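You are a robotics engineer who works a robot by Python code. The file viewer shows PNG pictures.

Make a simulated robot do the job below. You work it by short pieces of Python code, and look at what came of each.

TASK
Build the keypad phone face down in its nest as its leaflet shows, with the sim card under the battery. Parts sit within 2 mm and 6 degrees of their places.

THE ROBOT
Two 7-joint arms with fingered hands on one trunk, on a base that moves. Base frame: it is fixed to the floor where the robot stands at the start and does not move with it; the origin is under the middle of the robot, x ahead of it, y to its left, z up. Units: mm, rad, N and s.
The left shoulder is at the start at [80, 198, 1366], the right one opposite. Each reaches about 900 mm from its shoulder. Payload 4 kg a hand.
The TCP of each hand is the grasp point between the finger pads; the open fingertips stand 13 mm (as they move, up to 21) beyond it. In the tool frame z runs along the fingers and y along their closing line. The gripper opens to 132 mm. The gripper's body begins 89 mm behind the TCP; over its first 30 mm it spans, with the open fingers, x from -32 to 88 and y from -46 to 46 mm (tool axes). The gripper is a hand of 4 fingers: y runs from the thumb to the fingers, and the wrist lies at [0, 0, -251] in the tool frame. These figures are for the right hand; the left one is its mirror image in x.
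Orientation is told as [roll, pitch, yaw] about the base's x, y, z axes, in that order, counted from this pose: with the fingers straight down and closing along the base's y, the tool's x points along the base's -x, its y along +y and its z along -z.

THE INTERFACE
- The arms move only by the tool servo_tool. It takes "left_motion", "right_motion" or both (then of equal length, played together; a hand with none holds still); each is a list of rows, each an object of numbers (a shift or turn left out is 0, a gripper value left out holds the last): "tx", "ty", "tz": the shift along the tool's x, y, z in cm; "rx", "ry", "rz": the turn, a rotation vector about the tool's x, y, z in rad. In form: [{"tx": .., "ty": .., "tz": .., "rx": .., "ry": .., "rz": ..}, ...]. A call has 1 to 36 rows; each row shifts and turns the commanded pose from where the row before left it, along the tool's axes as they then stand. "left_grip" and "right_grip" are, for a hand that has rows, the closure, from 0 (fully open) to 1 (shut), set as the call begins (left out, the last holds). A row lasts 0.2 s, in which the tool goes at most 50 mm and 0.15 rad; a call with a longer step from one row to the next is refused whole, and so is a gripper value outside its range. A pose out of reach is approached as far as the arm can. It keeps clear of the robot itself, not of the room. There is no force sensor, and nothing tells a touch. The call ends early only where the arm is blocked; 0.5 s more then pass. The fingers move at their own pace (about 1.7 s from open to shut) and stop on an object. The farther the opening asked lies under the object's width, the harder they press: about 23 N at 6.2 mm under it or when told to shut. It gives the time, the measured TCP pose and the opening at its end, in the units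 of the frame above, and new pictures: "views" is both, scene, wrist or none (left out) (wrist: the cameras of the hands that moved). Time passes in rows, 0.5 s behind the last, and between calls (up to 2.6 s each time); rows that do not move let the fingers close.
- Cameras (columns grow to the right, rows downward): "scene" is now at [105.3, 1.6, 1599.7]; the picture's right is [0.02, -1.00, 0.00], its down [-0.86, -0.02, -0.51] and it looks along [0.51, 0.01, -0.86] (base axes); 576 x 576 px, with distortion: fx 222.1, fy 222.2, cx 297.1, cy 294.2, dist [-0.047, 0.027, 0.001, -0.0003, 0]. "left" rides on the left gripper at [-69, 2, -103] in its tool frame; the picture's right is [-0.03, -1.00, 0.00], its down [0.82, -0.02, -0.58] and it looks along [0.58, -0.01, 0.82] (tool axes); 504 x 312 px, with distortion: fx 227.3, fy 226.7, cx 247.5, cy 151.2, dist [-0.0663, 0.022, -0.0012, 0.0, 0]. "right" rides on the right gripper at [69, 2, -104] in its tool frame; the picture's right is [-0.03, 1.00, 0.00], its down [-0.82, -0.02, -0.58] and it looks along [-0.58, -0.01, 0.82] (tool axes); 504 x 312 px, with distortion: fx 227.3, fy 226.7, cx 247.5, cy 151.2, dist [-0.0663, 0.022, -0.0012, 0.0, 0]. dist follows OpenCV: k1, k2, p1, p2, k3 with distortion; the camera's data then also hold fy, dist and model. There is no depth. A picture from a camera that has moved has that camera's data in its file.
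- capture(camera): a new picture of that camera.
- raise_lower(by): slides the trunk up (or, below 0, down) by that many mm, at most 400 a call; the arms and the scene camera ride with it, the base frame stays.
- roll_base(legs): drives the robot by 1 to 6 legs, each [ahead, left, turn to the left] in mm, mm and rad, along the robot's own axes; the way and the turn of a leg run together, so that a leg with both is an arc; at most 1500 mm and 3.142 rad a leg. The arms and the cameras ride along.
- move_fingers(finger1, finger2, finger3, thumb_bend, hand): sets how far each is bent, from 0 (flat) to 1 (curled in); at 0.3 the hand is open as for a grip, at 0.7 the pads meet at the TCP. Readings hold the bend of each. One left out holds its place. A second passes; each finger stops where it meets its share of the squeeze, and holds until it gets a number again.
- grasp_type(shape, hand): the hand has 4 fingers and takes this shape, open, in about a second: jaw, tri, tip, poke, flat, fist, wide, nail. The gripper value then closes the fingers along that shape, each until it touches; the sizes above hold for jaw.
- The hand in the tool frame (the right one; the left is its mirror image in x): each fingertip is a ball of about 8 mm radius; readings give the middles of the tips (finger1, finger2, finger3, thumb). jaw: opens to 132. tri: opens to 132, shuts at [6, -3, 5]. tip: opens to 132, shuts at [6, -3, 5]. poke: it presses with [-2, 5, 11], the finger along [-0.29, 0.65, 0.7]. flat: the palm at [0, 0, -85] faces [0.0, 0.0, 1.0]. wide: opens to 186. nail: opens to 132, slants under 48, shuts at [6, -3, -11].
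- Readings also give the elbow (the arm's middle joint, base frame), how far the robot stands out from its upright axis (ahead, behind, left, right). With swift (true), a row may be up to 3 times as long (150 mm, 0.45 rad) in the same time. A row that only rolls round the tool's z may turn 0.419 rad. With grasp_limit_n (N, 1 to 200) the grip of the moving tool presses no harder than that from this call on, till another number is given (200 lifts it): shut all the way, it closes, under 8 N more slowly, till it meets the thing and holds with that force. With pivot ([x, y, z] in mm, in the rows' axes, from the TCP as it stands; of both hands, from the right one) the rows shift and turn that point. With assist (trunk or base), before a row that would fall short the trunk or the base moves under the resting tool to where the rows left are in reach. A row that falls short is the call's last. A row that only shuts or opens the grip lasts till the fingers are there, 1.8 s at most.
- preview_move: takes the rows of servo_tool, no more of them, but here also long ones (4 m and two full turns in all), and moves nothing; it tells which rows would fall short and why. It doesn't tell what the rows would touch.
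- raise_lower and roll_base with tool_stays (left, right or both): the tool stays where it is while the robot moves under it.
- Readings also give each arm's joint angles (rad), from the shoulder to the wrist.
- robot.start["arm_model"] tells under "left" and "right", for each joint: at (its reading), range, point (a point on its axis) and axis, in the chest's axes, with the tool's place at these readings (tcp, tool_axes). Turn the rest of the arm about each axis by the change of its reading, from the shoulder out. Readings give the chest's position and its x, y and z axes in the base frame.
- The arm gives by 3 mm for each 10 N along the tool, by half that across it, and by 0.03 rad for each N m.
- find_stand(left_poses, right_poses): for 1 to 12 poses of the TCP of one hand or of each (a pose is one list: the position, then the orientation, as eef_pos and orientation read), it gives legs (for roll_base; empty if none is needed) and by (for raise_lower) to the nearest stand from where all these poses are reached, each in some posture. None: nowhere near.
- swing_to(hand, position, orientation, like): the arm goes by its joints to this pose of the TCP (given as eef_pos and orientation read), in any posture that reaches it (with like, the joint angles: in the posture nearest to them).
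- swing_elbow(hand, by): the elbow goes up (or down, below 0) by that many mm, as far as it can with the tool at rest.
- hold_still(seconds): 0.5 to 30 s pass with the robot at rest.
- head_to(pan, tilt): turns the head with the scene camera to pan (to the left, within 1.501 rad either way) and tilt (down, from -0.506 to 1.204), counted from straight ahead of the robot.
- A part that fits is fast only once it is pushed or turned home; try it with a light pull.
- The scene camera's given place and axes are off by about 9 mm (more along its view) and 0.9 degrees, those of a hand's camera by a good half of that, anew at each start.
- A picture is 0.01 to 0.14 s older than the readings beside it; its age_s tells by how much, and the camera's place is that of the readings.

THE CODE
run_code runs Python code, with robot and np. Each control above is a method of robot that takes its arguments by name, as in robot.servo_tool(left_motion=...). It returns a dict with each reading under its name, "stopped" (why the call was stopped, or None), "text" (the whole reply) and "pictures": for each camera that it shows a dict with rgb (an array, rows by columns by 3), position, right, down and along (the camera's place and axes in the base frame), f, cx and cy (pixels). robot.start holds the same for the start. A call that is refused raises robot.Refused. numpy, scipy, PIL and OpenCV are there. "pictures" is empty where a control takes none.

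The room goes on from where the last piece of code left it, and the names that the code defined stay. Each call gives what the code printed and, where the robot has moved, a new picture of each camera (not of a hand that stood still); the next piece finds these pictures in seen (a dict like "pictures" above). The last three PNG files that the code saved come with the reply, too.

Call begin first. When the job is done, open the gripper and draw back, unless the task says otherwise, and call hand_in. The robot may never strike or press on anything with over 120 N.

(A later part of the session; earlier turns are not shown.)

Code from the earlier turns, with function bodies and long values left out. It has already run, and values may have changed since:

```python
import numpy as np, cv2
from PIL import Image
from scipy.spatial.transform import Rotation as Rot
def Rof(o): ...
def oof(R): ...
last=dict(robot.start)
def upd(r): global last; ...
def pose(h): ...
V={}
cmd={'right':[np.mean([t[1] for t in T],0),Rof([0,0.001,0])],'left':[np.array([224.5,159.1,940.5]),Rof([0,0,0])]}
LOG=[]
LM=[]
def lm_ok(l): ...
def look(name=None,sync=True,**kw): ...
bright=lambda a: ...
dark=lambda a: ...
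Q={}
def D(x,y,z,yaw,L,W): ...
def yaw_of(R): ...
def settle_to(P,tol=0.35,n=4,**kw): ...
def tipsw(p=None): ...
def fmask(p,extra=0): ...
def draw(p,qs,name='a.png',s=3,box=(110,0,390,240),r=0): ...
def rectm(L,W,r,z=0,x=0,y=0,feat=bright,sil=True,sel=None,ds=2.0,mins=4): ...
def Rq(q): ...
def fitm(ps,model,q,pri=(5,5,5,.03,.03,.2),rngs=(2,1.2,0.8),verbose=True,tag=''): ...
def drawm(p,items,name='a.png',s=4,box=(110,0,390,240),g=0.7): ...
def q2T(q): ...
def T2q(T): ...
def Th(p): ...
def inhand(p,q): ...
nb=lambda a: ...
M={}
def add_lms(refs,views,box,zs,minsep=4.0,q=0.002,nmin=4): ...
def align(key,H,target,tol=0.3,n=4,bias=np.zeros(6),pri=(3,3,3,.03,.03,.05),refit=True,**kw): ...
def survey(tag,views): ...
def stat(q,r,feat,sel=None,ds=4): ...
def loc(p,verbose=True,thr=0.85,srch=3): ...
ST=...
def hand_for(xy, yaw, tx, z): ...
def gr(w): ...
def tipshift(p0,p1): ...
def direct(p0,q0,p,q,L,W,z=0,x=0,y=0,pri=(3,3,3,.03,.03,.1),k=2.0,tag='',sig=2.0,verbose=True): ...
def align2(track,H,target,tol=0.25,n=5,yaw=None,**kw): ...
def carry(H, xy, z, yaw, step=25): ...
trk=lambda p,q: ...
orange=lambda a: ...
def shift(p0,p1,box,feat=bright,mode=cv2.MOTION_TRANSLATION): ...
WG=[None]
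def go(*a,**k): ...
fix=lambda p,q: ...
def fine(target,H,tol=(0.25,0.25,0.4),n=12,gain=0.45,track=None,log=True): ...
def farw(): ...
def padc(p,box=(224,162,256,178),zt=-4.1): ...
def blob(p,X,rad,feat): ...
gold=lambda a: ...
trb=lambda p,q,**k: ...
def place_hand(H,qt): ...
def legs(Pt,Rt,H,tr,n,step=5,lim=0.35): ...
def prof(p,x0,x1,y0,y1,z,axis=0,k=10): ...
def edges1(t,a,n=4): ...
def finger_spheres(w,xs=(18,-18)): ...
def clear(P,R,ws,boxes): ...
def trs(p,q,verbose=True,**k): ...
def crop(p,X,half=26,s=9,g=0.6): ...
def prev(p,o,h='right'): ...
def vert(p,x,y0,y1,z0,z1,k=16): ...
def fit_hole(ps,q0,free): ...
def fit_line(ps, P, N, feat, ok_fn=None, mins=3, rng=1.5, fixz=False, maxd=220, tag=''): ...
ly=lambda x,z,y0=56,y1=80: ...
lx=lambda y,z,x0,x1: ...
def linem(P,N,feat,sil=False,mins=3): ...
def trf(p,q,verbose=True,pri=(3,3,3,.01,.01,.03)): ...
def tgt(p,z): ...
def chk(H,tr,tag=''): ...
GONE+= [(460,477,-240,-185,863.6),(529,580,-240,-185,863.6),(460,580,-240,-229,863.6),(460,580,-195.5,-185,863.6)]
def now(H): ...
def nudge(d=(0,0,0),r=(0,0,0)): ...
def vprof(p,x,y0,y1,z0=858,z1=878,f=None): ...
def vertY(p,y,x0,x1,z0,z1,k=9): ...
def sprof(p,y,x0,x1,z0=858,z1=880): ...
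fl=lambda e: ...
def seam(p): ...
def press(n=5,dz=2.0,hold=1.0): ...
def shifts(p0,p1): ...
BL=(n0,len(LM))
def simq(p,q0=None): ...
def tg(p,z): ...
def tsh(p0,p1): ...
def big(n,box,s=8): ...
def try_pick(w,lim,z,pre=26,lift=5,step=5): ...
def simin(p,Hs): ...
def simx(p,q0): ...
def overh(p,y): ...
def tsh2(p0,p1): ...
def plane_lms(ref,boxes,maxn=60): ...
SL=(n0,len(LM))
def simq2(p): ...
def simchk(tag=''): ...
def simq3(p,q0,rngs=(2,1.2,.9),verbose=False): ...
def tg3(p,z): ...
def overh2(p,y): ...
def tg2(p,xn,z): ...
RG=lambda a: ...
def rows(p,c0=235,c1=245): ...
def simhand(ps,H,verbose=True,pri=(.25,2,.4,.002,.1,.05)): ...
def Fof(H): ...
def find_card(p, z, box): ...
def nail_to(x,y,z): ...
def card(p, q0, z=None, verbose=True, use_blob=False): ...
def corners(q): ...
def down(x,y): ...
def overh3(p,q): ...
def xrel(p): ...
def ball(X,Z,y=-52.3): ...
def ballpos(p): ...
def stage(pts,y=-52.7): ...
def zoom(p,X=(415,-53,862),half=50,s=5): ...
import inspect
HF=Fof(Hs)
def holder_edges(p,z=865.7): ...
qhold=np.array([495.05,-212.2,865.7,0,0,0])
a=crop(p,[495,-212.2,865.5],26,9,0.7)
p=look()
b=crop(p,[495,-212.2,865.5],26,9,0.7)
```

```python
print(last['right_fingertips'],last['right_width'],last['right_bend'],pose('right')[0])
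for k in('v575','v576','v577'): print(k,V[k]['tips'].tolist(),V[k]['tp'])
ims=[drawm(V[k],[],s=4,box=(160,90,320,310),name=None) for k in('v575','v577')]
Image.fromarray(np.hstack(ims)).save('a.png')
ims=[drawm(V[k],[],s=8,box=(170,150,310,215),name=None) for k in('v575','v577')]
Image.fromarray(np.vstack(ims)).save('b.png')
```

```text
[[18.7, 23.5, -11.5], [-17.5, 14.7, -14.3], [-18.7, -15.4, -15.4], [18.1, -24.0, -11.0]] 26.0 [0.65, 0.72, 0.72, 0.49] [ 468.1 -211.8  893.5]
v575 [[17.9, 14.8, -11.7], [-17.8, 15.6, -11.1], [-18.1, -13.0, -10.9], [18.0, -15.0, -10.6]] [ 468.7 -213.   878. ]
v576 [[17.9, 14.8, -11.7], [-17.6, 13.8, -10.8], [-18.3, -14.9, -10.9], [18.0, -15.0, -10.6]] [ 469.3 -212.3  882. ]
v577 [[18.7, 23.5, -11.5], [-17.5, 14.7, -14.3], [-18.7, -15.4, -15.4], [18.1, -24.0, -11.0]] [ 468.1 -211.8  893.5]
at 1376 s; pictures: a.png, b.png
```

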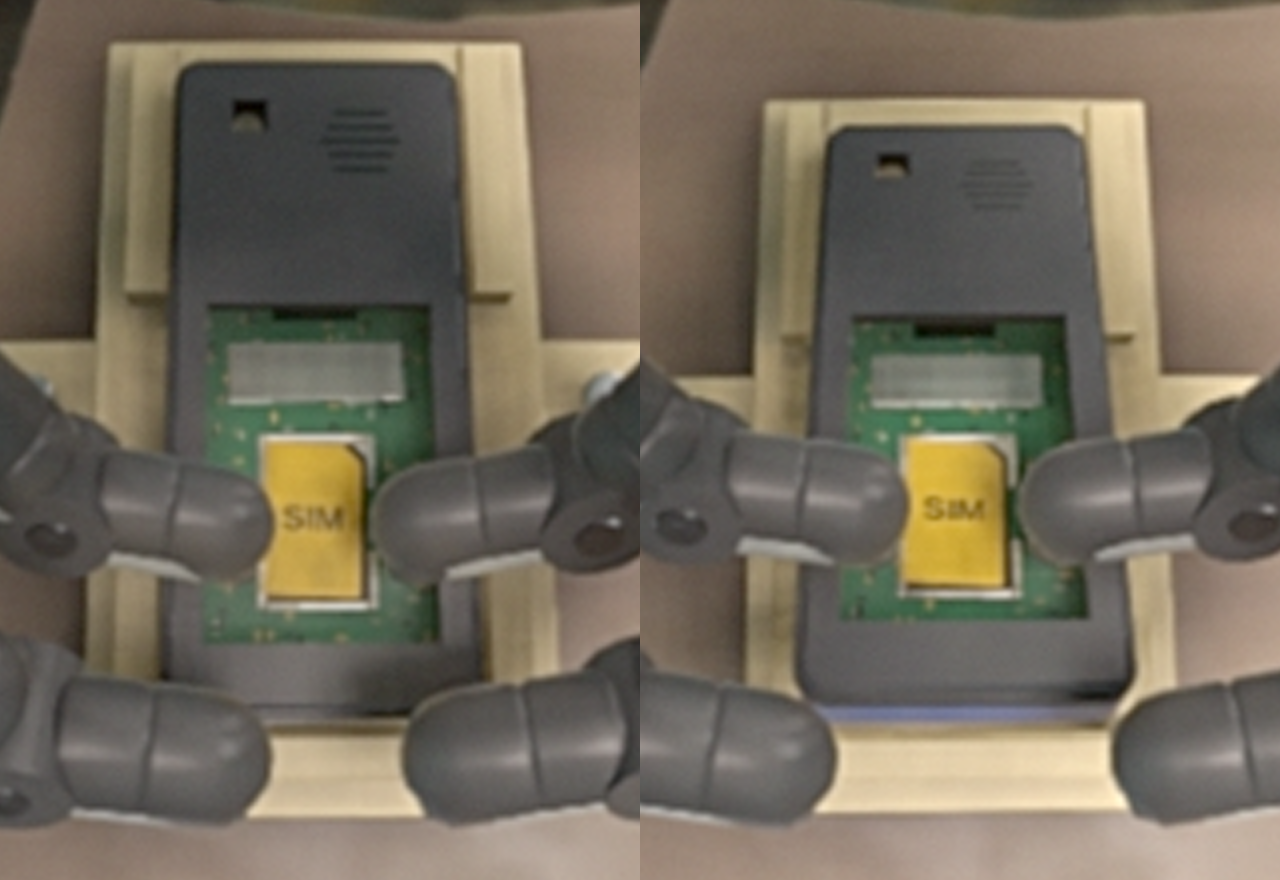

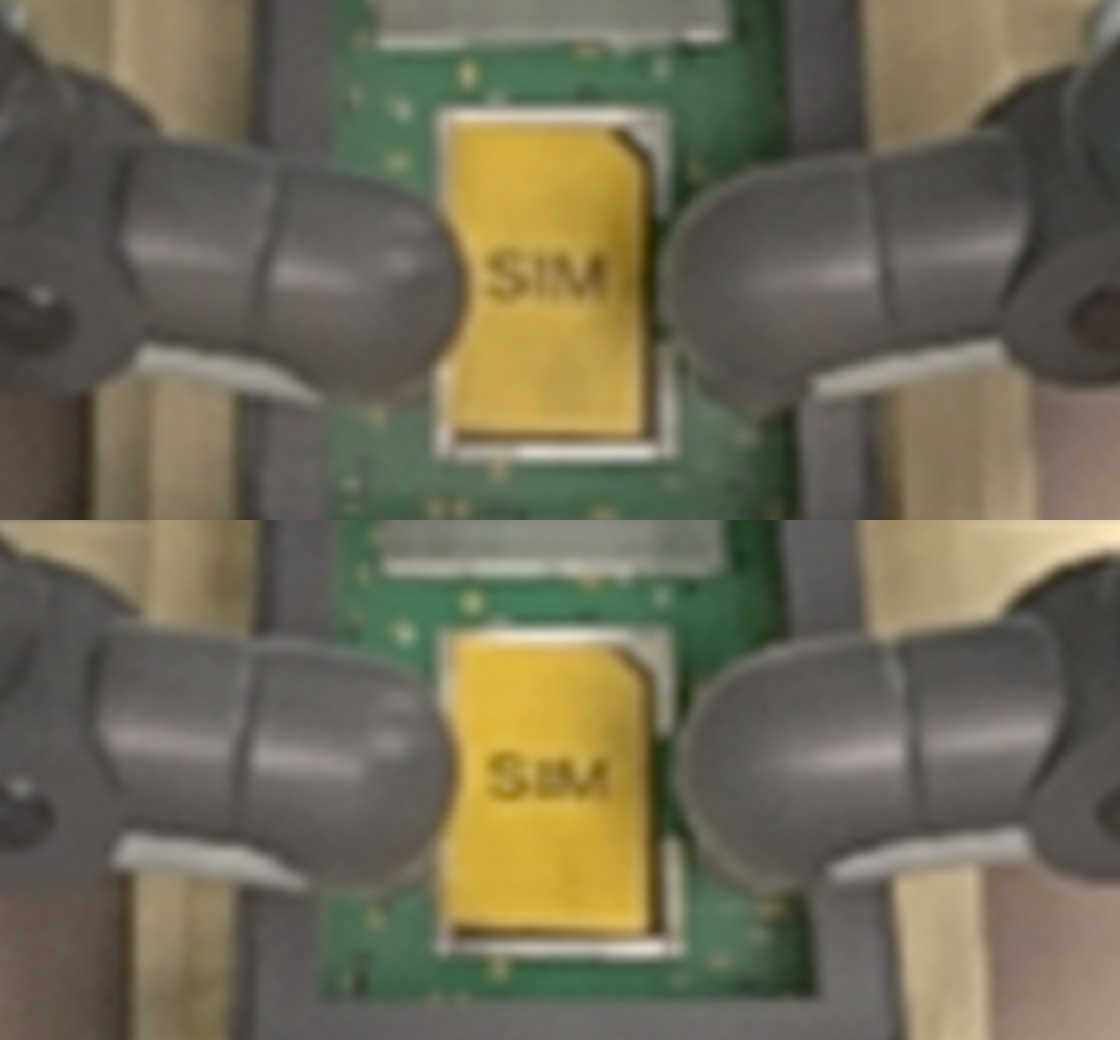

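```python
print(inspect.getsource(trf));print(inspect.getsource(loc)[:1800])
print([ (len(m['P']),np.round(m['P'].min(0),1),np.round(m['P'].max(0),1)) for m in M['frame']])
print(len(LM),BL,SL,[ (len(m['P']),np.round(m['P'].min(0),1),np.round(m['P'].max(0),1)) for m in ST])
print(GONE,{k:np.round(v,3) for k,v in Q.items()})
```

```text
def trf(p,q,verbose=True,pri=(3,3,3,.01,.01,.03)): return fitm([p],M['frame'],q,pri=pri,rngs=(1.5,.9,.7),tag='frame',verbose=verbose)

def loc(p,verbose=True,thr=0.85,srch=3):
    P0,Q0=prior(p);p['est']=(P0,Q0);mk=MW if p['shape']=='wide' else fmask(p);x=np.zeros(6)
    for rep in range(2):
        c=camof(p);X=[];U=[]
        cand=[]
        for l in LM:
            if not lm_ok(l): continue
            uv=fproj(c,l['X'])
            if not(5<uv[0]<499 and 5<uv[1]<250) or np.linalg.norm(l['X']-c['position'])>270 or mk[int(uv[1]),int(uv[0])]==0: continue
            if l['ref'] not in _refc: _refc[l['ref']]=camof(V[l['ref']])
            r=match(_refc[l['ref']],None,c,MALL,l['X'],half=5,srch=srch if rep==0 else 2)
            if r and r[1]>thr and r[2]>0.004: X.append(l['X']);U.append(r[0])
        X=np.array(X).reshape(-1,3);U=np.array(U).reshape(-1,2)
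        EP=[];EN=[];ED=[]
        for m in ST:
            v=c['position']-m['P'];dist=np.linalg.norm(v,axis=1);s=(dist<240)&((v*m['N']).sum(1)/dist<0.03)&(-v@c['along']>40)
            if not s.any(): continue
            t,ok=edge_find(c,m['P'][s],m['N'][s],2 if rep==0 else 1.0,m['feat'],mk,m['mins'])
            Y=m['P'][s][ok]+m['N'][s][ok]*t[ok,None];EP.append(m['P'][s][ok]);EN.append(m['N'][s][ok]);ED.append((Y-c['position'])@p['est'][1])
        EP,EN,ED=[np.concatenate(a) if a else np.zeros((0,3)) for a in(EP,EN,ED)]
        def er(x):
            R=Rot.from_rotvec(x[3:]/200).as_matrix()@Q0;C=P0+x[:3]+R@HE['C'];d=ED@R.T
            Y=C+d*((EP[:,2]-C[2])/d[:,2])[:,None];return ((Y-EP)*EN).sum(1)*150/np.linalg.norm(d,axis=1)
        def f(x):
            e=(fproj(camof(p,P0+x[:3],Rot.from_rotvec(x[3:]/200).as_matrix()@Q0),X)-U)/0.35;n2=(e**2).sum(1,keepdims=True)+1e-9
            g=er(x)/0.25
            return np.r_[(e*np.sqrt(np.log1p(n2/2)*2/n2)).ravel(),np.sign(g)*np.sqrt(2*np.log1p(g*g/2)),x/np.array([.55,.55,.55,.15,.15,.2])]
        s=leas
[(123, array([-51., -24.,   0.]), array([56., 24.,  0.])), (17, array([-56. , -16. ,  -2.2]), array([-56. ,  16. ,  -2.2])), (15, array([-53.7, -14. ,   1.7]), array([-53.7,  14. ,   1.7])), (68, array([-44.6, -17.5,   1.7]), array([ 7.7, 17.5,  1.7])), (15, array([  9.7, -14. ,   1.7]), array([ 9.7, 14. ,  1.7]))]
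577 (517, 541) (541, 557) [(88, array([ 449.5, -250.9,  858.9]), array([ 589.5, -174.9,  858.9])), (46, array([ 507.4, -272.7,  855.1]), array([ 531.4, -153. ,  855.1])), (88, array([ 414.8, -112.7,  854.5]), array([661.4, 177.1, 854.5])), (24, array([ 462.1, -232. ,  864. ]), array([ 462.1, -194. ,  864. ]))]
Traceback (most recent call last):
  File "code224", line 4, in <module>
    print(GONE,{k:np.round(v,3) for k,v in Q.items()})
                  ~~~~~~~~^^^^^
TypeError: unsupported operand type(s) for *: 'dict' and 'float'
at 1376 s; pictures: none, as the robot has not moved
```

```python
print(GONE)
onph=[i for i,l in enumerate(LM) if 460<l['X'][0]<580 and -238<l['X'][1]<-186 and l['X'][2]>864.3 and lm_ok(l)];print(len(onph),onph)
_lm_ok=lm_ok
def lm_ok(l): 
    X=l['X']
    if 460<X[0]<580 and -238<X[1]<-186 and X[2]>864.3: return False
    return _lm_ok(l)
qf0=np.array([519.2,-212.3,869.5,0,0,0])
for k in('si1','v553','v575'):
    loc(V[k]);qf=trf(V[k],qf0)
def phone(p,qg,pri=(2,2,3,.03,.04,.03)):
    p['mask']=fmask(p);return fitm([p],M['frame'],qg,pri=pri,rngs=(3,2,1.2,.9,.7),tag='phone')
def tilt(h):   # phone lifted by h at x=487, turning about its far bottom edge
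    a=np.arcsin(h/88);R=Rof([0,0,0])@np.diag([-1,1,-1.]);Ry=Rot.from_rotvec([0,a,0]).as_matrix();piv=np.array([575,-212.3,860]);c=piv+Ry@(qf0[:3]-piv);return np.r_[c,0,a,0]
loc(V['v576']);q6=phone(V['v576'],tilt(4))
loc(V['v577']);q7=phone(V['v577'],tilt(16))
drawm(V['v577'],[(M['frame'],q7)],s=5,box=(160,90,320,310))
```

```text
[(500, 520, 49, 69, 855), (533, 650, 42, 95, 861)]
23 [517, 518, 519, 520, 521, 522, 523, 524, 525, 526, 527, 528, 529, 531, 532, 533, 534, 535, 536, 537, 538, 539, 540]
loc si1 (42, 124) med 0.40 0.13 P [ 520.32 -213.53  887.31] o [0.0026, 0.1061, 0.0007] dr [-0.26 -0.33 -0.31] sd [0.05 0.04 0.07]
frame [ 517.91 -212.53  873.19    0.08    1.47   -0.06] sd [0.03 0.03 0.06 0.19 0.07 0.03] n 153 med 0.10
loc v553 (6, 21) med 0.60 0.05 P [ 467.67 -212.45  885.81] o [-0.007, 0.4604, 0.0006] dr [ 0.36 -0.48  0.58] sd [0.12 0.09 0.19]
frame [ 519.12 -212.39  870.39   -0.92   -0.09   -1.1 ] sd [0.11 0.04 0.19 0.4  0.44 0.1 ] n 58 med 0.10
loc v575 (6, 35) med 0.47 0.17 P [ 469.68 -212.61  878.37] o [0.0044, 0.4621, 0.0061] dr [ 0.05 -0.57 -0.33] sd [0.07 0.08 0.16]
frame [ 519.88 -212.27  869.52   -0.47    1.59   -0.44] sd [0.06 0.04 0.13 0.37 0.3  0.09] n 62 med 0.11
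loc v576 (6, 39) med 0.52 0.11 P [ 469.48 -212.06  882.78] o [0.0036, 0.4623, 0.0064] dr [-0.13  0.32  0.22] sd [0.09 0.08 0.17]
phone [ 519.68 -212.28  872.6     0.88    4.93   -0.18] sd [0.05 0.04 0.11 0.41 0.24 0.07] n 69 med 0.07
loc v577 (6, 65) med 0.54 0.13 P [ 469.28 -212.19  893.47] o [0.0035, 0.4626, 0.004] dr [ 0.19 -0.04  0.06] sd [0.07 0.08 0.17]
phone [ 520.01 -212.27  881.9    -0.12   12.46   -0.26] sd [0.04 0.03 0.1  0.32 0.13 0.05] n 99 med 0.07
at 1376 s; pictures: a.png
```

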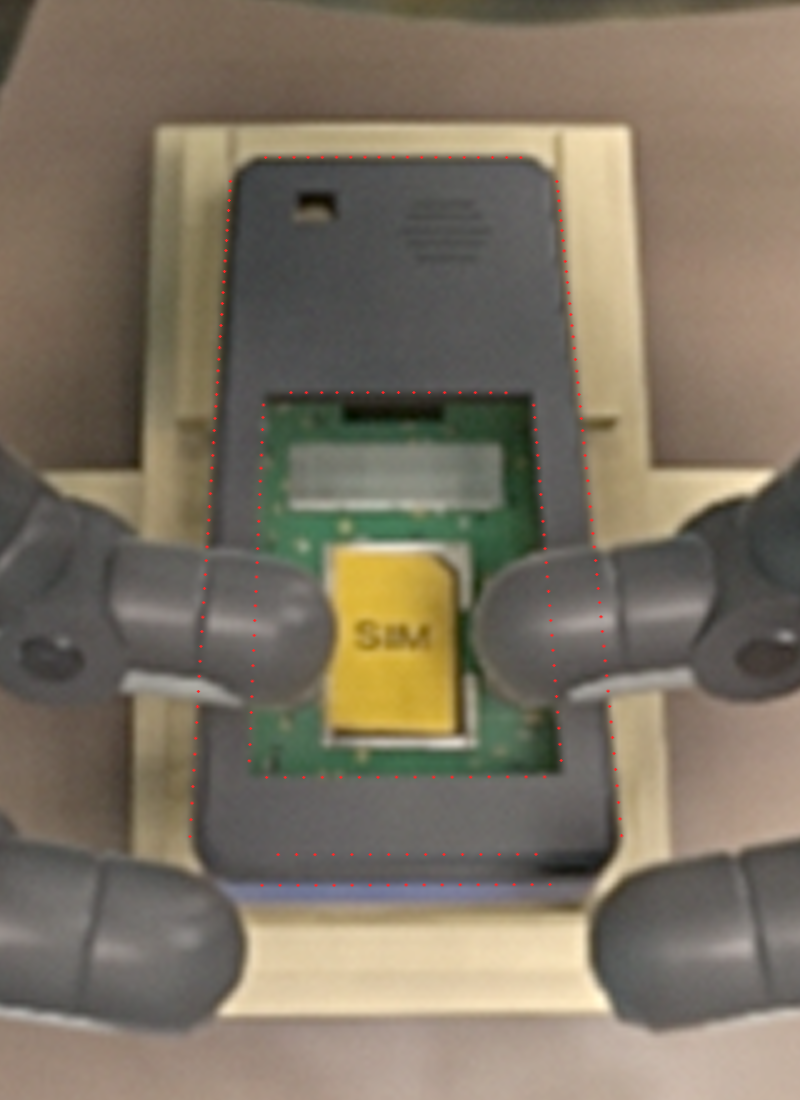

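```python
qp=q7.copy()
def ends(q): R=Rq(q);return q[:3]+R@[-56,0,-9.5],q[:3]+R@[56,0,-9.5]
def lower(d):
    global qp,p
    z0=cmd['right'][0].copy();go(d=d,step=1.0,quiet=True);p=look(verbose=False);dz=p['est'][0]-z0
    g=qp.copy();g[2]+=dz[2]*56/88;g[4]+=dz[2]/88;g[:2]+=dz[:2];qp=phone(p,g);print('   hand',p['est'][0],'ends',*ends(qp),last['right_fingertips'][1:3])
for i in range(4): lower([-0.15,0,-3])
drawm(p,[(M['frame'],qp)],s=5,box=(160,90,320,310))
```

```text
phone [ 519.89 -212.47  879.08   -0.27   10.64   -0.24] sd [0.05 0.03 0.1  0.3  0.14 0.05] n 100 med 0.05
   hand [ 469.24 -212.48  889.88] ends [ 463.09 -212.27  880.09] [ 573.17 -212.73  859.41] [[-17.5, 14.7, -14.3], [-18.4, -14.8, -14.0]]
phone [ 520.36 -212.49  877.4    -0.46    8.73   -0.27] sd [0.04 0.03 0.09 0.32 0.15 0.05] n 98 med 0.05
   hand [ 469.36 -212.49  887.23] ends [ 463.57 -212.3   876.51] [ 574.27 -212.83  859.51] [[-17.5, 14.7, -14.3], [-18.4, -14.8, -14.0]]
phone [ 519.44 -212.17  875.84   -0.39    6.71   -0.32] sd [0.04 0.03 0.09 0.34 0.16 0.06] n 98 med 0.04
   hand [ 468.33 -212.17  884.73] ends [ 462.71 -211.91  872.95] [ 573.94 -212.54  859.86] [[-17.5, 14.7, -14.3], [-18.4, -14.8, -14.0]]
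phone [ 520.47 -212.18  873.6    -0.34    5.2    -0.32] sd [0.04 0.04 0.09 0.36 0.17 0.06] n 97 med 0.05
   hand [ 469.14 -212.18  881.64] ends [ 463.84 -211.92  869.21] [ 575.38 -212.55  859.06] [[-17.5, 14.7, -14.3], [-18.4, -14.8, -14.0]]
at 1383 s; pictures: scene, right, a.png
```

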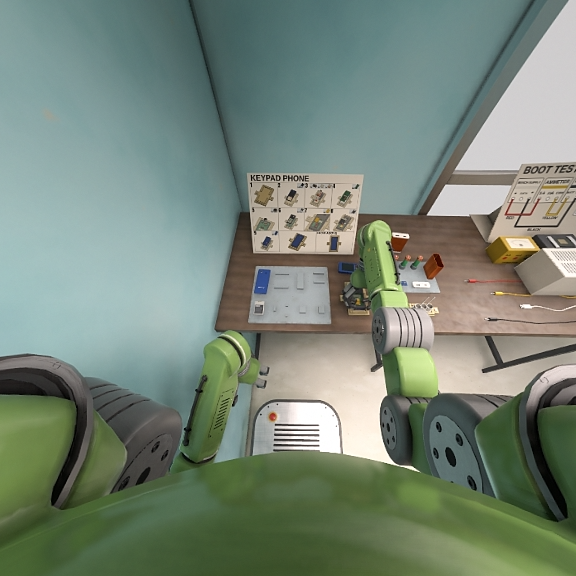

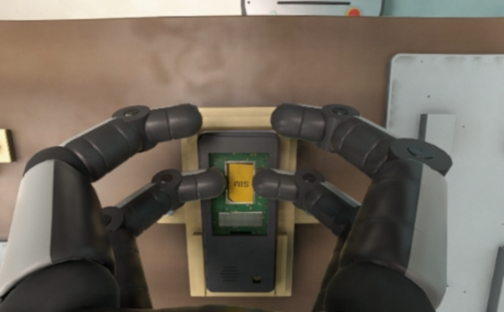

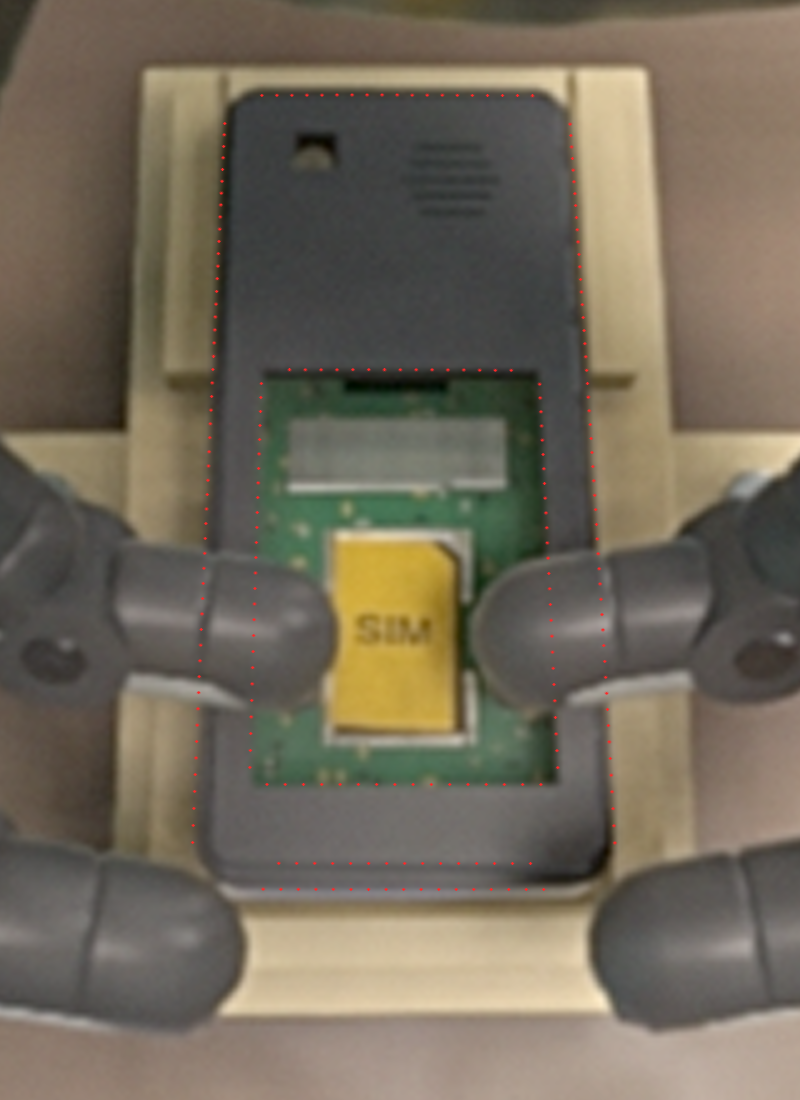

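```python
lower([-0.7,-0.3,-2.5])
for i in range(5):
    e=np.clip(np.array([519.5,-212.3])-qp[:2],-0.6,0.6)*0.6
    h=np.sin(qp[4])*88
    if h<0.5: break
    lower([e[0],e[1],-min(1.5,max(h-0.2,0.5))])
drawm(p,[(M['frame'],qp)],s=5,box=(160,90,320,310))
```

```text
phone [ 519.61 -212.3   872.41    0.23    4.17   -0.1 ] sd [0.04 0.04 0.09 0.37 0.18 0.06] n 93 med 0.06
   hand [ 468.24 -212.33  879.59] ends [ 463.07 -212.17  867.  ] [ 574.77 -212.36  858.87] [[-17.5, 14.7, -14.3], [-18.4, -14.8, -14.0]]
phone [ 519.5  -212.43  871.52    0.65    3.95    0.03] sd [0.04 0.04 0.09 0.39 0.19 0.06] n 89 med 0.07
   hand [ 468.17 -212.39  878.03] ends [ 462.98 -212.36  865.9 ] [ 574.71 -212.3   858.18] [[-17.5, 14.7, -14.3], [-18.4, -14.8, -14.0]]
phone [ 519.2  -212.51  870.84    0.08    4.94   -0.06] sd [0.05 0.04 0.11 0.4  0.19 0.06] n 90 med 0.14
   hand [ 468.   -212.49  876.41] ends [ 462.59 -212.43  866.2 ] [ 574.18 -212.55  856.55] [[-17.5, 14.7, -14.3], [-18.4, -14.8, -14.0]]
phone [ 518.97 -212.55  870.94    0.3     5.09   -0.04] sd [0.05 0.04 0.11 0.38 0.18 0.06] n 86 med 0.12
   hand [ 467.99 -212.43  875.5 ] ends [ 462.35 -212.46  866.45] [ 573.9  -212.53  856.51] [[-17.5, 14.7, -14.3], [-18.4, -14.8, -14.0]]
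phone [ 519.22 -212.49  870.92    0.24    5.2    -0.07] sd [0.05 0.04 0.11 0.38 0.17 0.06] n 89 med 0.13
   hand [ 468.3  -212.34  875.21] ends [ 462.59 -212.38  866.53] [ 574.13 -212.51  856.38] [[-17.5, 14.7, -14.3], [-18.4, -14.8, -14.0]]
phone [ 519.82 -212.42  870.49    0.19    5.68    0.06] sd [0.05 0.04 0.1  0.37 0.17 0.06] n 92 med 0.13
   hand [ 468.6  -212.35  875.11] ends [ 463.16 -212.45  866.58] [ 574.61 -212.34  855.5 ] [[-17.5, 14.7, -14.3], [-18.4, -14.8, -14.0]]
at 1390 s; pictures: scene, right, a.png
```

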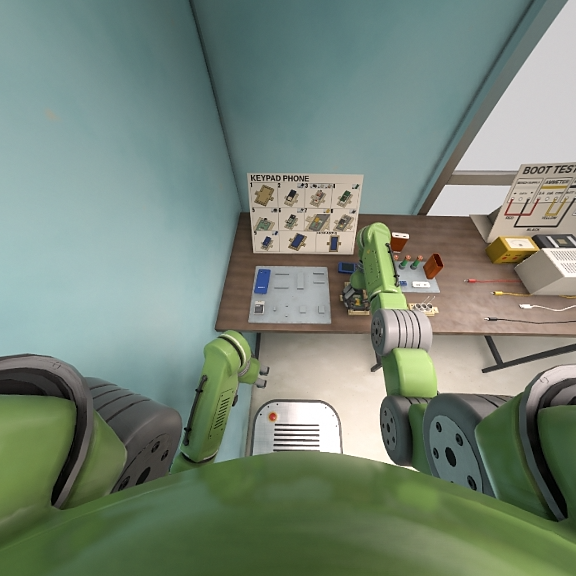

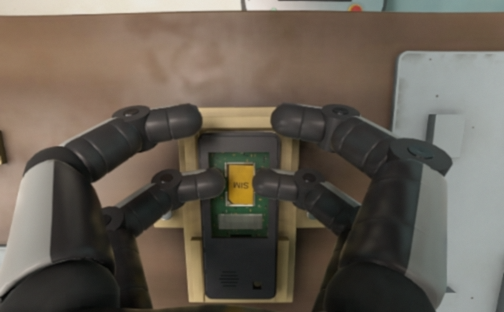

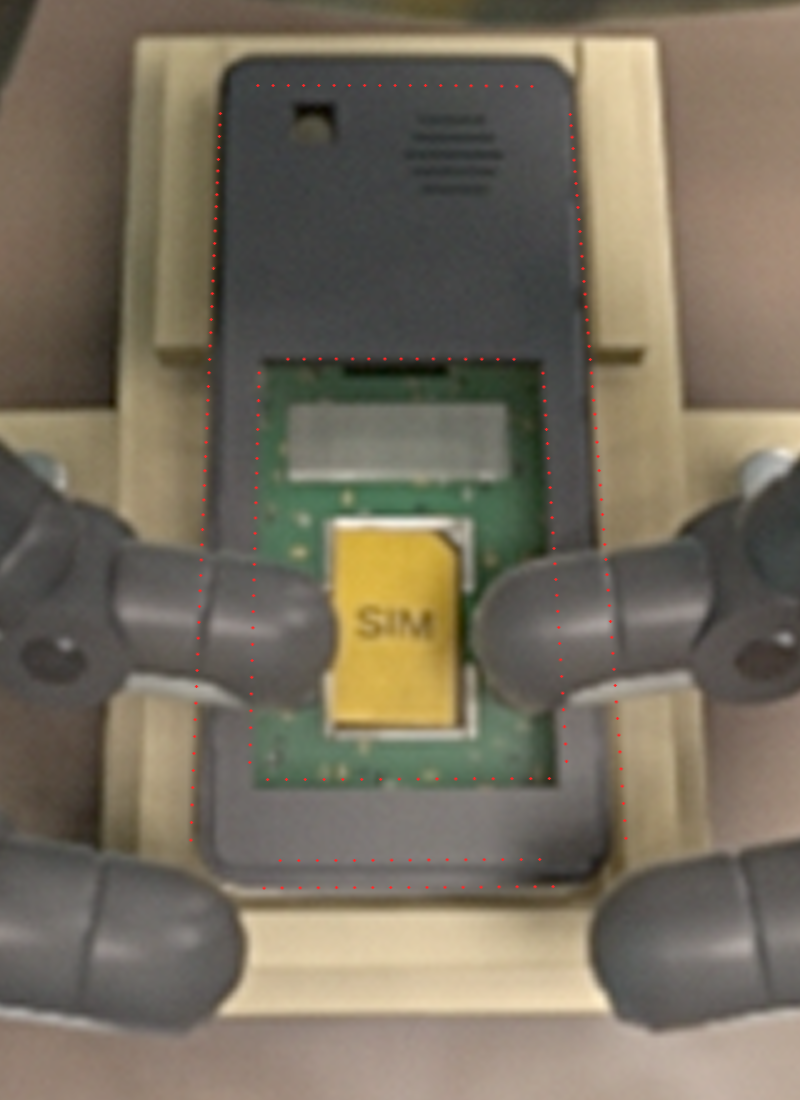

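```python
print('held cmd vs est',LOG[-1][1],LOG[-1][3])
qp=phone(p,qf0);print(*ends(qp))
for k in sorted([k for k in V if k[0]=='v' and k[1:].isdigit() and int(k[1:])>=582],key=lambda s:int(s[1:])):
    g=tilt(max(V[k]['est'][0][2]-875.2,0)+0.01);qq=phone(V[k],g);print('   ',k,V[k]['est'][0])
drawm(p,[(M['frame'],qp)],s=5,box=(160,90,320,310))
```

```text
held cmd vs est [ 468.47 -212.23  873.71] [ 468.6 -211.4  875.5]
phone [ 517.38 -212.78  871.73    8.03   -4.71   -1.39] sd [0.04 0.04 0.15 0.47 0.67 0.11] n 74 med 0.17
[ 462.39 -210.11  857.76] [ 573.98 -212.83  866.95]
phone [ 519.61 -212.31  872.41    0.24    4.16   -0.09] sd [0.04 0.04 0.09 0.38 0.18 0.06] n 93 med 0.06
    v582 [ 468.24 -212.33  879.59]
phone [ 519.5  -212.43  871.51    0.63    3.93    0.03] sd [0.04 0.04 0.09 0.39 0.19 0.06] n 88 med 0.07
    v583 [ 468.17 -212.39  878.03]
phone [ 519.2  -212.5   870.83    0.03    4.9    -0.07] sd [0.05 0.04 0.11 0.4  0.19 0.06] n 90 med 0.13
    v584 [ 468.   -212.49  876.41]
phone [ 518.97 -212.55  870.93    0.29    5.06   -0.04] sd [0.05 0.04 0.11 0.38 0.18 0.06] n 86 med 0.12
    v585 [ 467.99 -212.43  875.5 ]
phone [ 519.23 -212.49  870.91    0.21    5.16   -0.07] sd [0.05 0.04 0.11 0.38 0.17 0.06] n 89 med 0.13
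    v586 [ 468.3  -212.34  875.21]
phone [ 517.38 -212.78  871.73    8.03   -4.71   -1.39] sd [0.04 0.04 0.15 0.47 0.67 0.11] n 74 med 0.17
    v587 [ 468.6  -212.35  875.11]
at 1390 s; pictures: a.png
```

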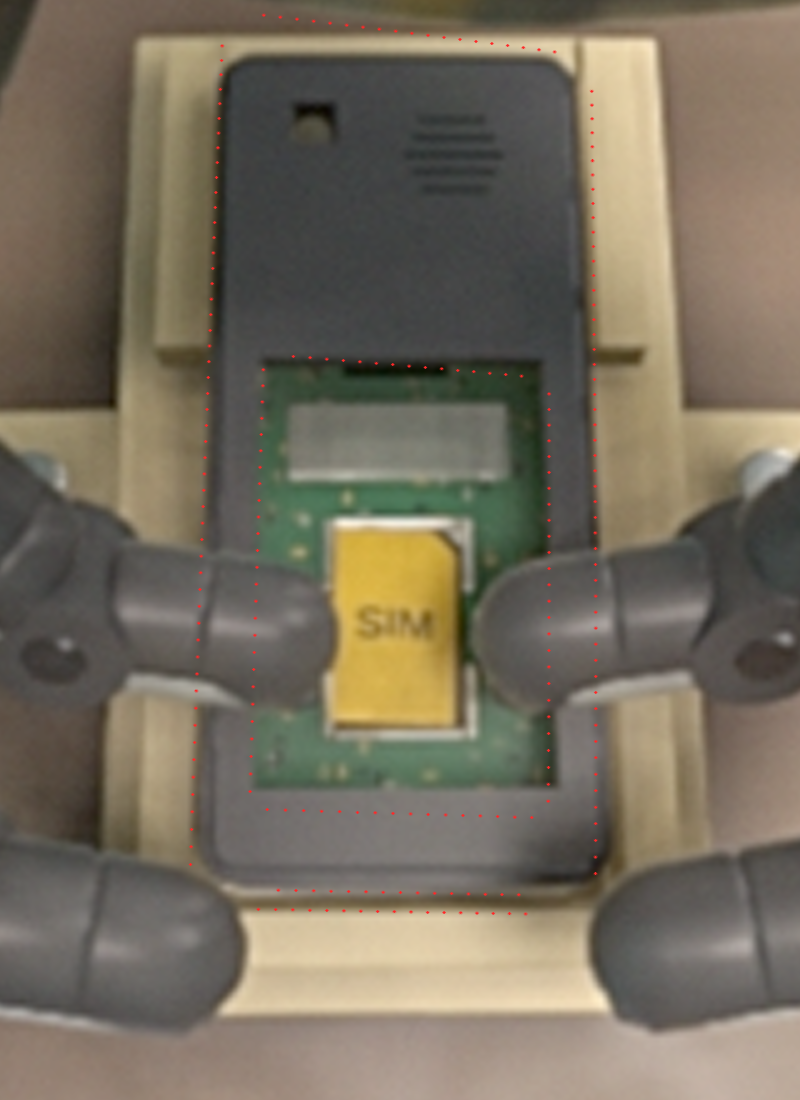

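```python
def phd(p,g=None,ref='v575',tag='phone'):
    return direct(V[ref],qf0,p,qf0 if g is None else g,104,44,z=1.7,pri=(2,2,2,.02,.02,.02),tag=tag)
def brd(p,g=None,ref='v575'):
    return direct(V[ref],qf0,p,qf0 if g is None else g,50,32,z=-4.7,x=-17.5,pri=(2,2,2,.01,.02,.02),tag='board')
for k in('v553','v583','v584','v585','v586','v587'):
    g=tilt(max(V[k]['est'][0][2]-875.2,0)+0.01) if k!='v553' else qf0;print(k,V[k]['est'][0]);brd(V[k],g);
qp=fitm([p],M['frame'],qf0+[0.5,0,0,0,0,0],pri=(1,1,1,.005,.01,.01),rngs=(.9,.7),tag='narrow')
drawm(p,[(M['frame'],qp)],s=5,box=(160,90,320,310))
```

```text
v553 [ 467.67 -212.45  885.81]
board [ 518.89 -212.48  869.42    0.38   -1.34   -0.43] ncc 0.790 sd [0.07 0.05 0.23 0.39 0.53 0.1 ]
v583 [ 468.17 -212.39  878.03]
board [ 519.69 -212.46  871.04    0.33    1.29   -0.13] ncc 0.957 sd [0.09 0.05 0.23 0.32 0.41 0.1 ]
v584 [ 468.   -212.49  876.41]
board [ 519.8  -212.67  869.7     0.75    0.71   -0.25] ncc 0.953 sd [0.09 0.05 0.23 0.34 0.42 0.1 ]
v585 [ 467.99 -212.43  875.5 ]
board [ 519.95 -212.55  868.9     0.31    0.1    -0.1 ] ncc 0.945 sd [0.09 0.05 0.23 0.34 0.42 0.11]
v586 [ 468.3  -212.34  875.21]
board [ 520.2  -212.52  869.01    0.56    0.55   -0.23] ncc 0.943 sd [0.1  0.05 0.24 0.33 0.41 0.1 ]
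v587 [ 468.6  -212.35  875.11]
board [ 520.57 -212.52  868.85    0.67    0.23   -0.09] ncc 0.939 sd [0.1  0.05 0.24 0.33 0.4  0.11]
narrow [ 520.2  -212.34  869.49   -0.34    1.91   -0.59] sd [0.05 0.03 0.11 0.24 0.27 0.08] n 86 med 0.07
at 1390 s; pictures: a.png
```

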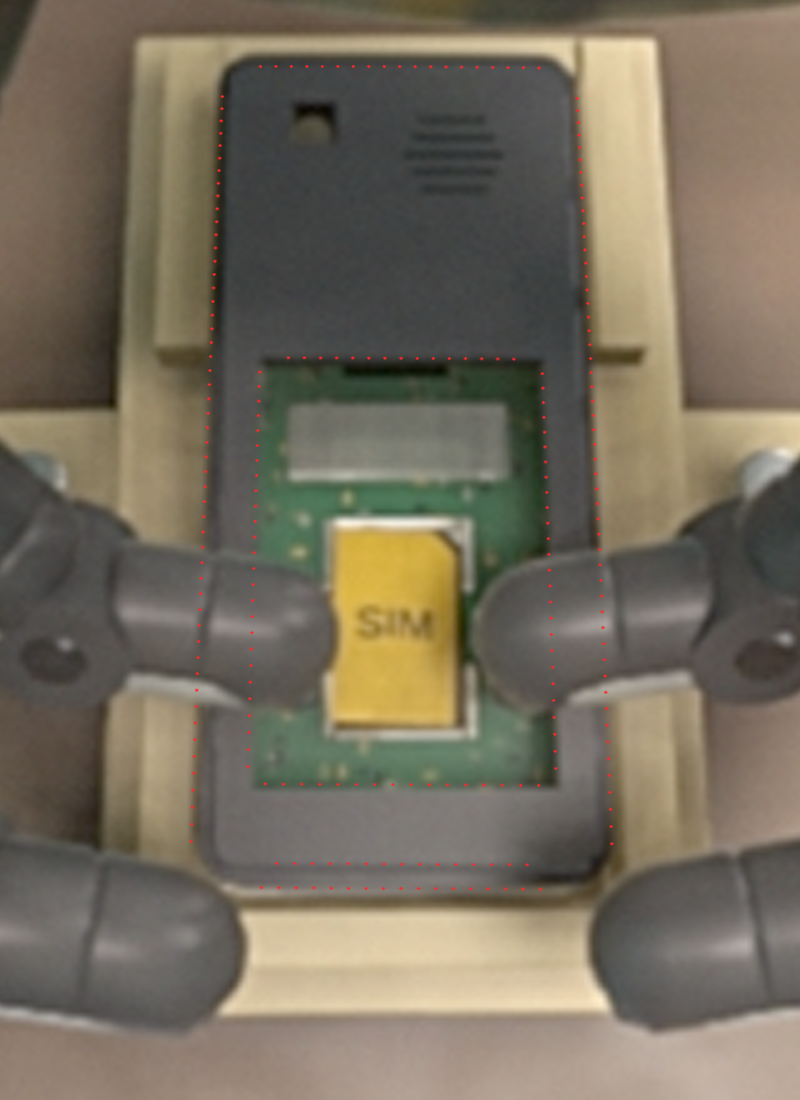

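```python
def st(tag):
    global p
    p=look(verbose=False);print(tag,p['est'][0],last['right_width'],last['right_fingertips'][1:3]);return brd(p)
go(d=[0,0,2.8],step=1,quiet=True);st('unload')
go(d=[0.4,0,1.2],step=0.4,grip=gr(21),pad=3,quiet=True);st('21')
go(d=[0.4,0,1.0],step=0.4,grip=gr(13),pad=3,quiet=True);st('13')
go(d=[0,0,0],grip=gr(4),pad=10,quiet=True);st('4')
drawm(p,[],s=5,box=(160,90,320,310))
```

```text
unload [ 468.59 -212.37  875.41] 26.2 [[-17.5, 14.7, -14.3], [-18.4, -14.8, -14.0]]
board [ 520.56 -212.47  868.86    0.1    -0.24   -0.02] ncc 0.948 sd [0.09 0.05 0.23 0.34 0.42 0.11]
21 [ 469.06 -212.11  876.43] 20.0 [[-18.6, 15.2, -11.6], [-18.4, -14.9, -12.5]]
board [ 520.27 -212.48  868.78    0.39   -0.42   -0.19] ncc 0.964 sd [0.07 0.05 0.2  0.34 0.42 0.1 ]
13 [ 470.28 -212.09  877.73] 14.2 [[-18.0, 14.6, -10.4], [-17.8, -15.0, -11.3]]
board [ 519.86 -212.47  869.61    0.69   -0.43   -0.19] ncc 0.968 sd [0.06 0.05 0.2  0.34 0.44 0.1 ]
4 [ 470.   -211.85  877.29] 5.2 [[-19.0, 10.9, -10.8], [-18.0, -9.7, -9.6]]
board [ 520.07 -212.57  869.17    1.     -0.59   -0.28] ncc 0.949 sd [0.07 0.05 0.22 0.35 0.53 0.12]
at 1399 s; pictures: scene, right, a.png
```

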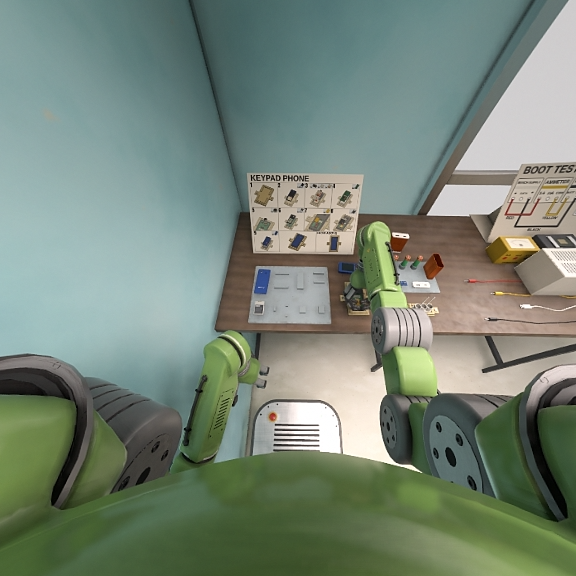

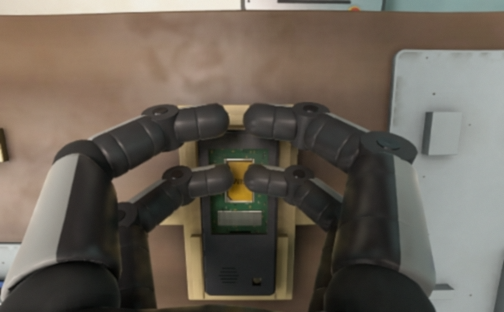

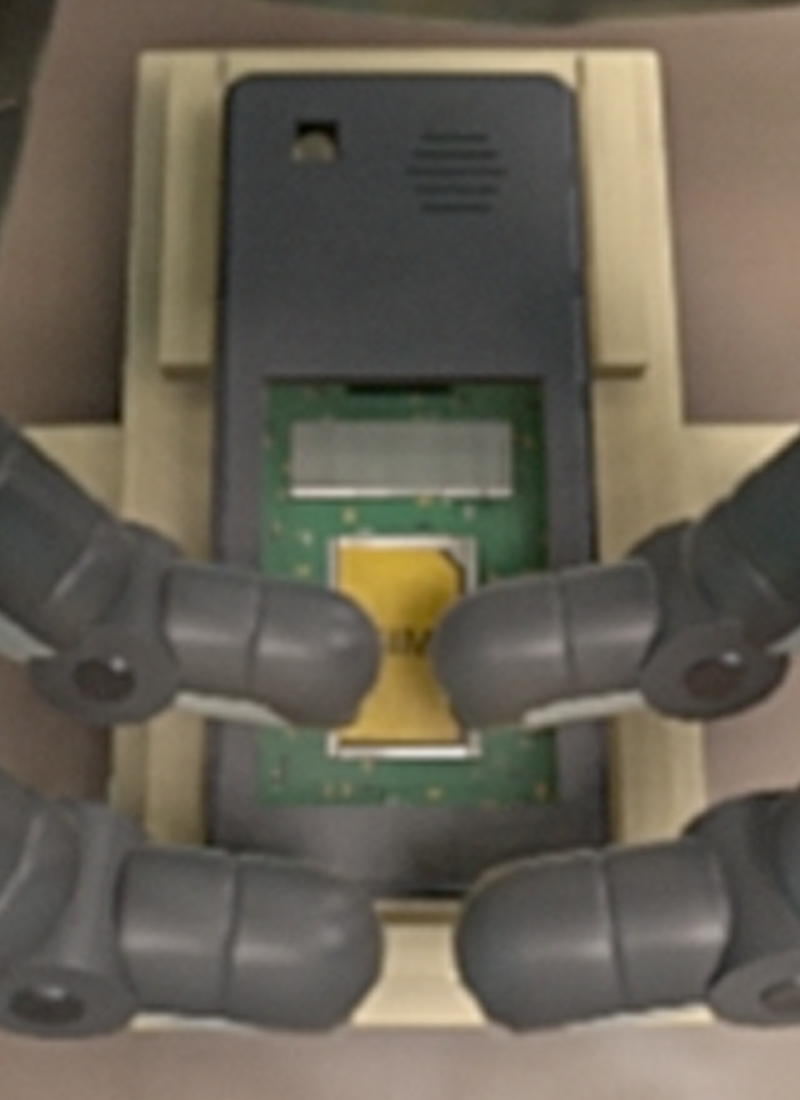

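```python
for dz in(2.5,3,6):
    go(d=[0,0,dz],step=1,quiet=True);q=st('up')
    if q[2]>870.4: print('phone follows');break
drawm(p,[],s=5,box=(160,90,320,310))
```

```text
up [ 469.94 -211.89  879.15] 6.1 [[-18.3, 11.1, -10.7], [-18.0, -9.0, -11.3]]
board [ 519.73 -212.39  869.92    0.62   -0.71   -0.08] ncc 0.954 sd [0.07 0.05 0.22 0.37 0.53 0.12]
up [ 469.3  -211.96  881.55] 6.1 [[-18.3, 11.1, -10.7], [-18.0, -9.0, -11.3]]
board [ 519.55 -212.36  870.26    0.89    0.47   -0.21] ncc 0.952 sd [0.08 0.05 0.23 0.36 0.48 0.12]
up [ 469.2  -211.79  888.12] 6.1 [[-18.3, 11.1, -10.7], [-18.0, -9.0, -11.3]]
board [ 519.69 -212.34  869.7     0.13   -0.76   -0.06] ncc 0.922 sd [0.08 0.05 0.23 0.36 0.5  0.09]
at 1404 s; pictures: scene, right, a.png
```

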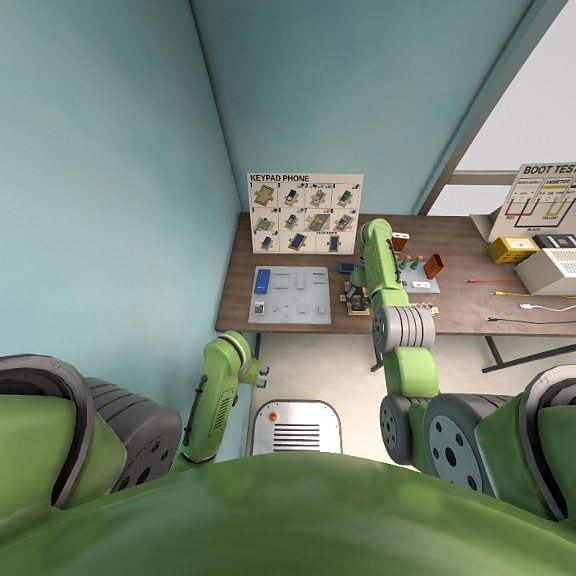

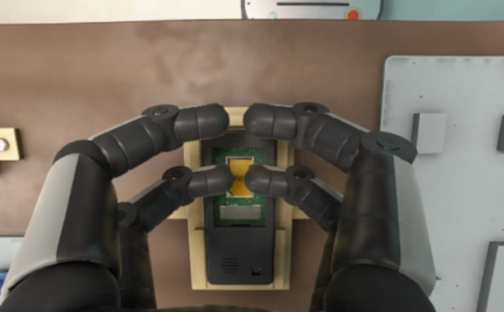

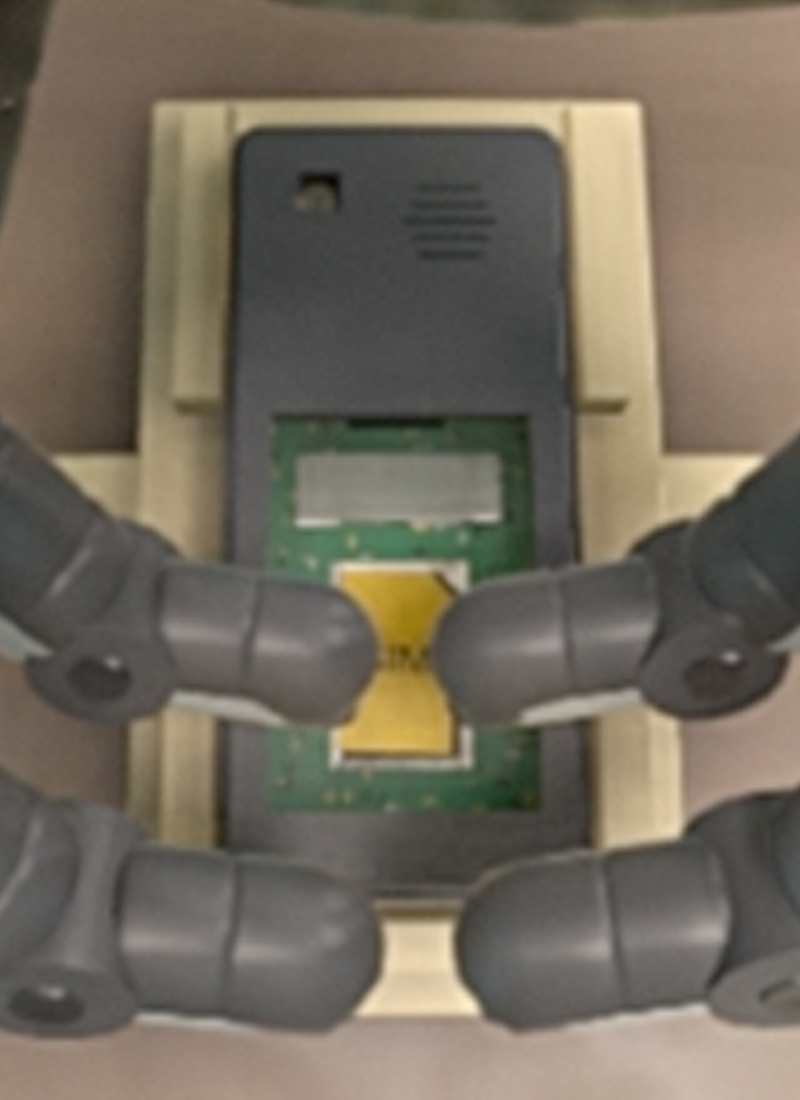

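```python
go([475,-212,903],[0,0.2,0],step=5,quiet=True,grasp_limit_n=200)
upd(robot.grasp_type(shape='wide',hand='right'))
ps=survey('sj',[([480,-213,892],[0,0.1,0]),([520,-213,886],[0,0.1,0]),([535,-175,892],[0,0.1,0]),([535,-245,894],[0,0.1,0]),([495,-213,884],[0,0.38,0])])
ims=[crop(k,[495.3,-212.3,865.5],30,8,0.8) for k in ps[:4]]
Image.fromarray(np.vstack([np.hstack(ims[:2]),np.hstack(ims[2:])])).save('a.png');Image.fromarray(crop(ps[4],[495.3,-212.3,865.5],30,14,0.8)).save('b.png')
```

```text
loc sj0 (32, 118) med 0.47 0.08 P [ 481.53 -212.3   892.05] o [0.0011, 0.1061, 0.0068] dr [0.12 0.52 0.36] sd [0.05 0.05 0.09]
loc sj1 (40, 124) med 0.33 0.12 P [ 521.28 -212.24  885.78] o [0.0001, 0.1058, 0.0066] dr [ 0.87 -0.14 -0.91] sd [0.05 0.04 0.07]
loc sj2 (51, 72) med 0.30 0.09 P [ 535.47 -173.58  891.91] o [0.0006, 0.1053, 0.0065] dr [ 0.05 -0.04  0.12] sd [0.06 0.05 0.09]
loc sj3 (44, 94) med 0.32 0.06 P [ 535.15 -244.62  893.94] o [0.0011, 0.105, 0.0065] dr [ 0.23 -0.91 -0.3 ] sd [0.06 0.05 0.09]
loc sj4 (28, 120) med 0.39 0.09 P [ 495.   -212.32  883.82] o [-0.0026, 0.3856, 0.0053] dr [-0.14 -0.83  0.96] sd [0.05 0.04 0.07]
at 1413 s; pictures: scene, right, a.png, b.png
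```

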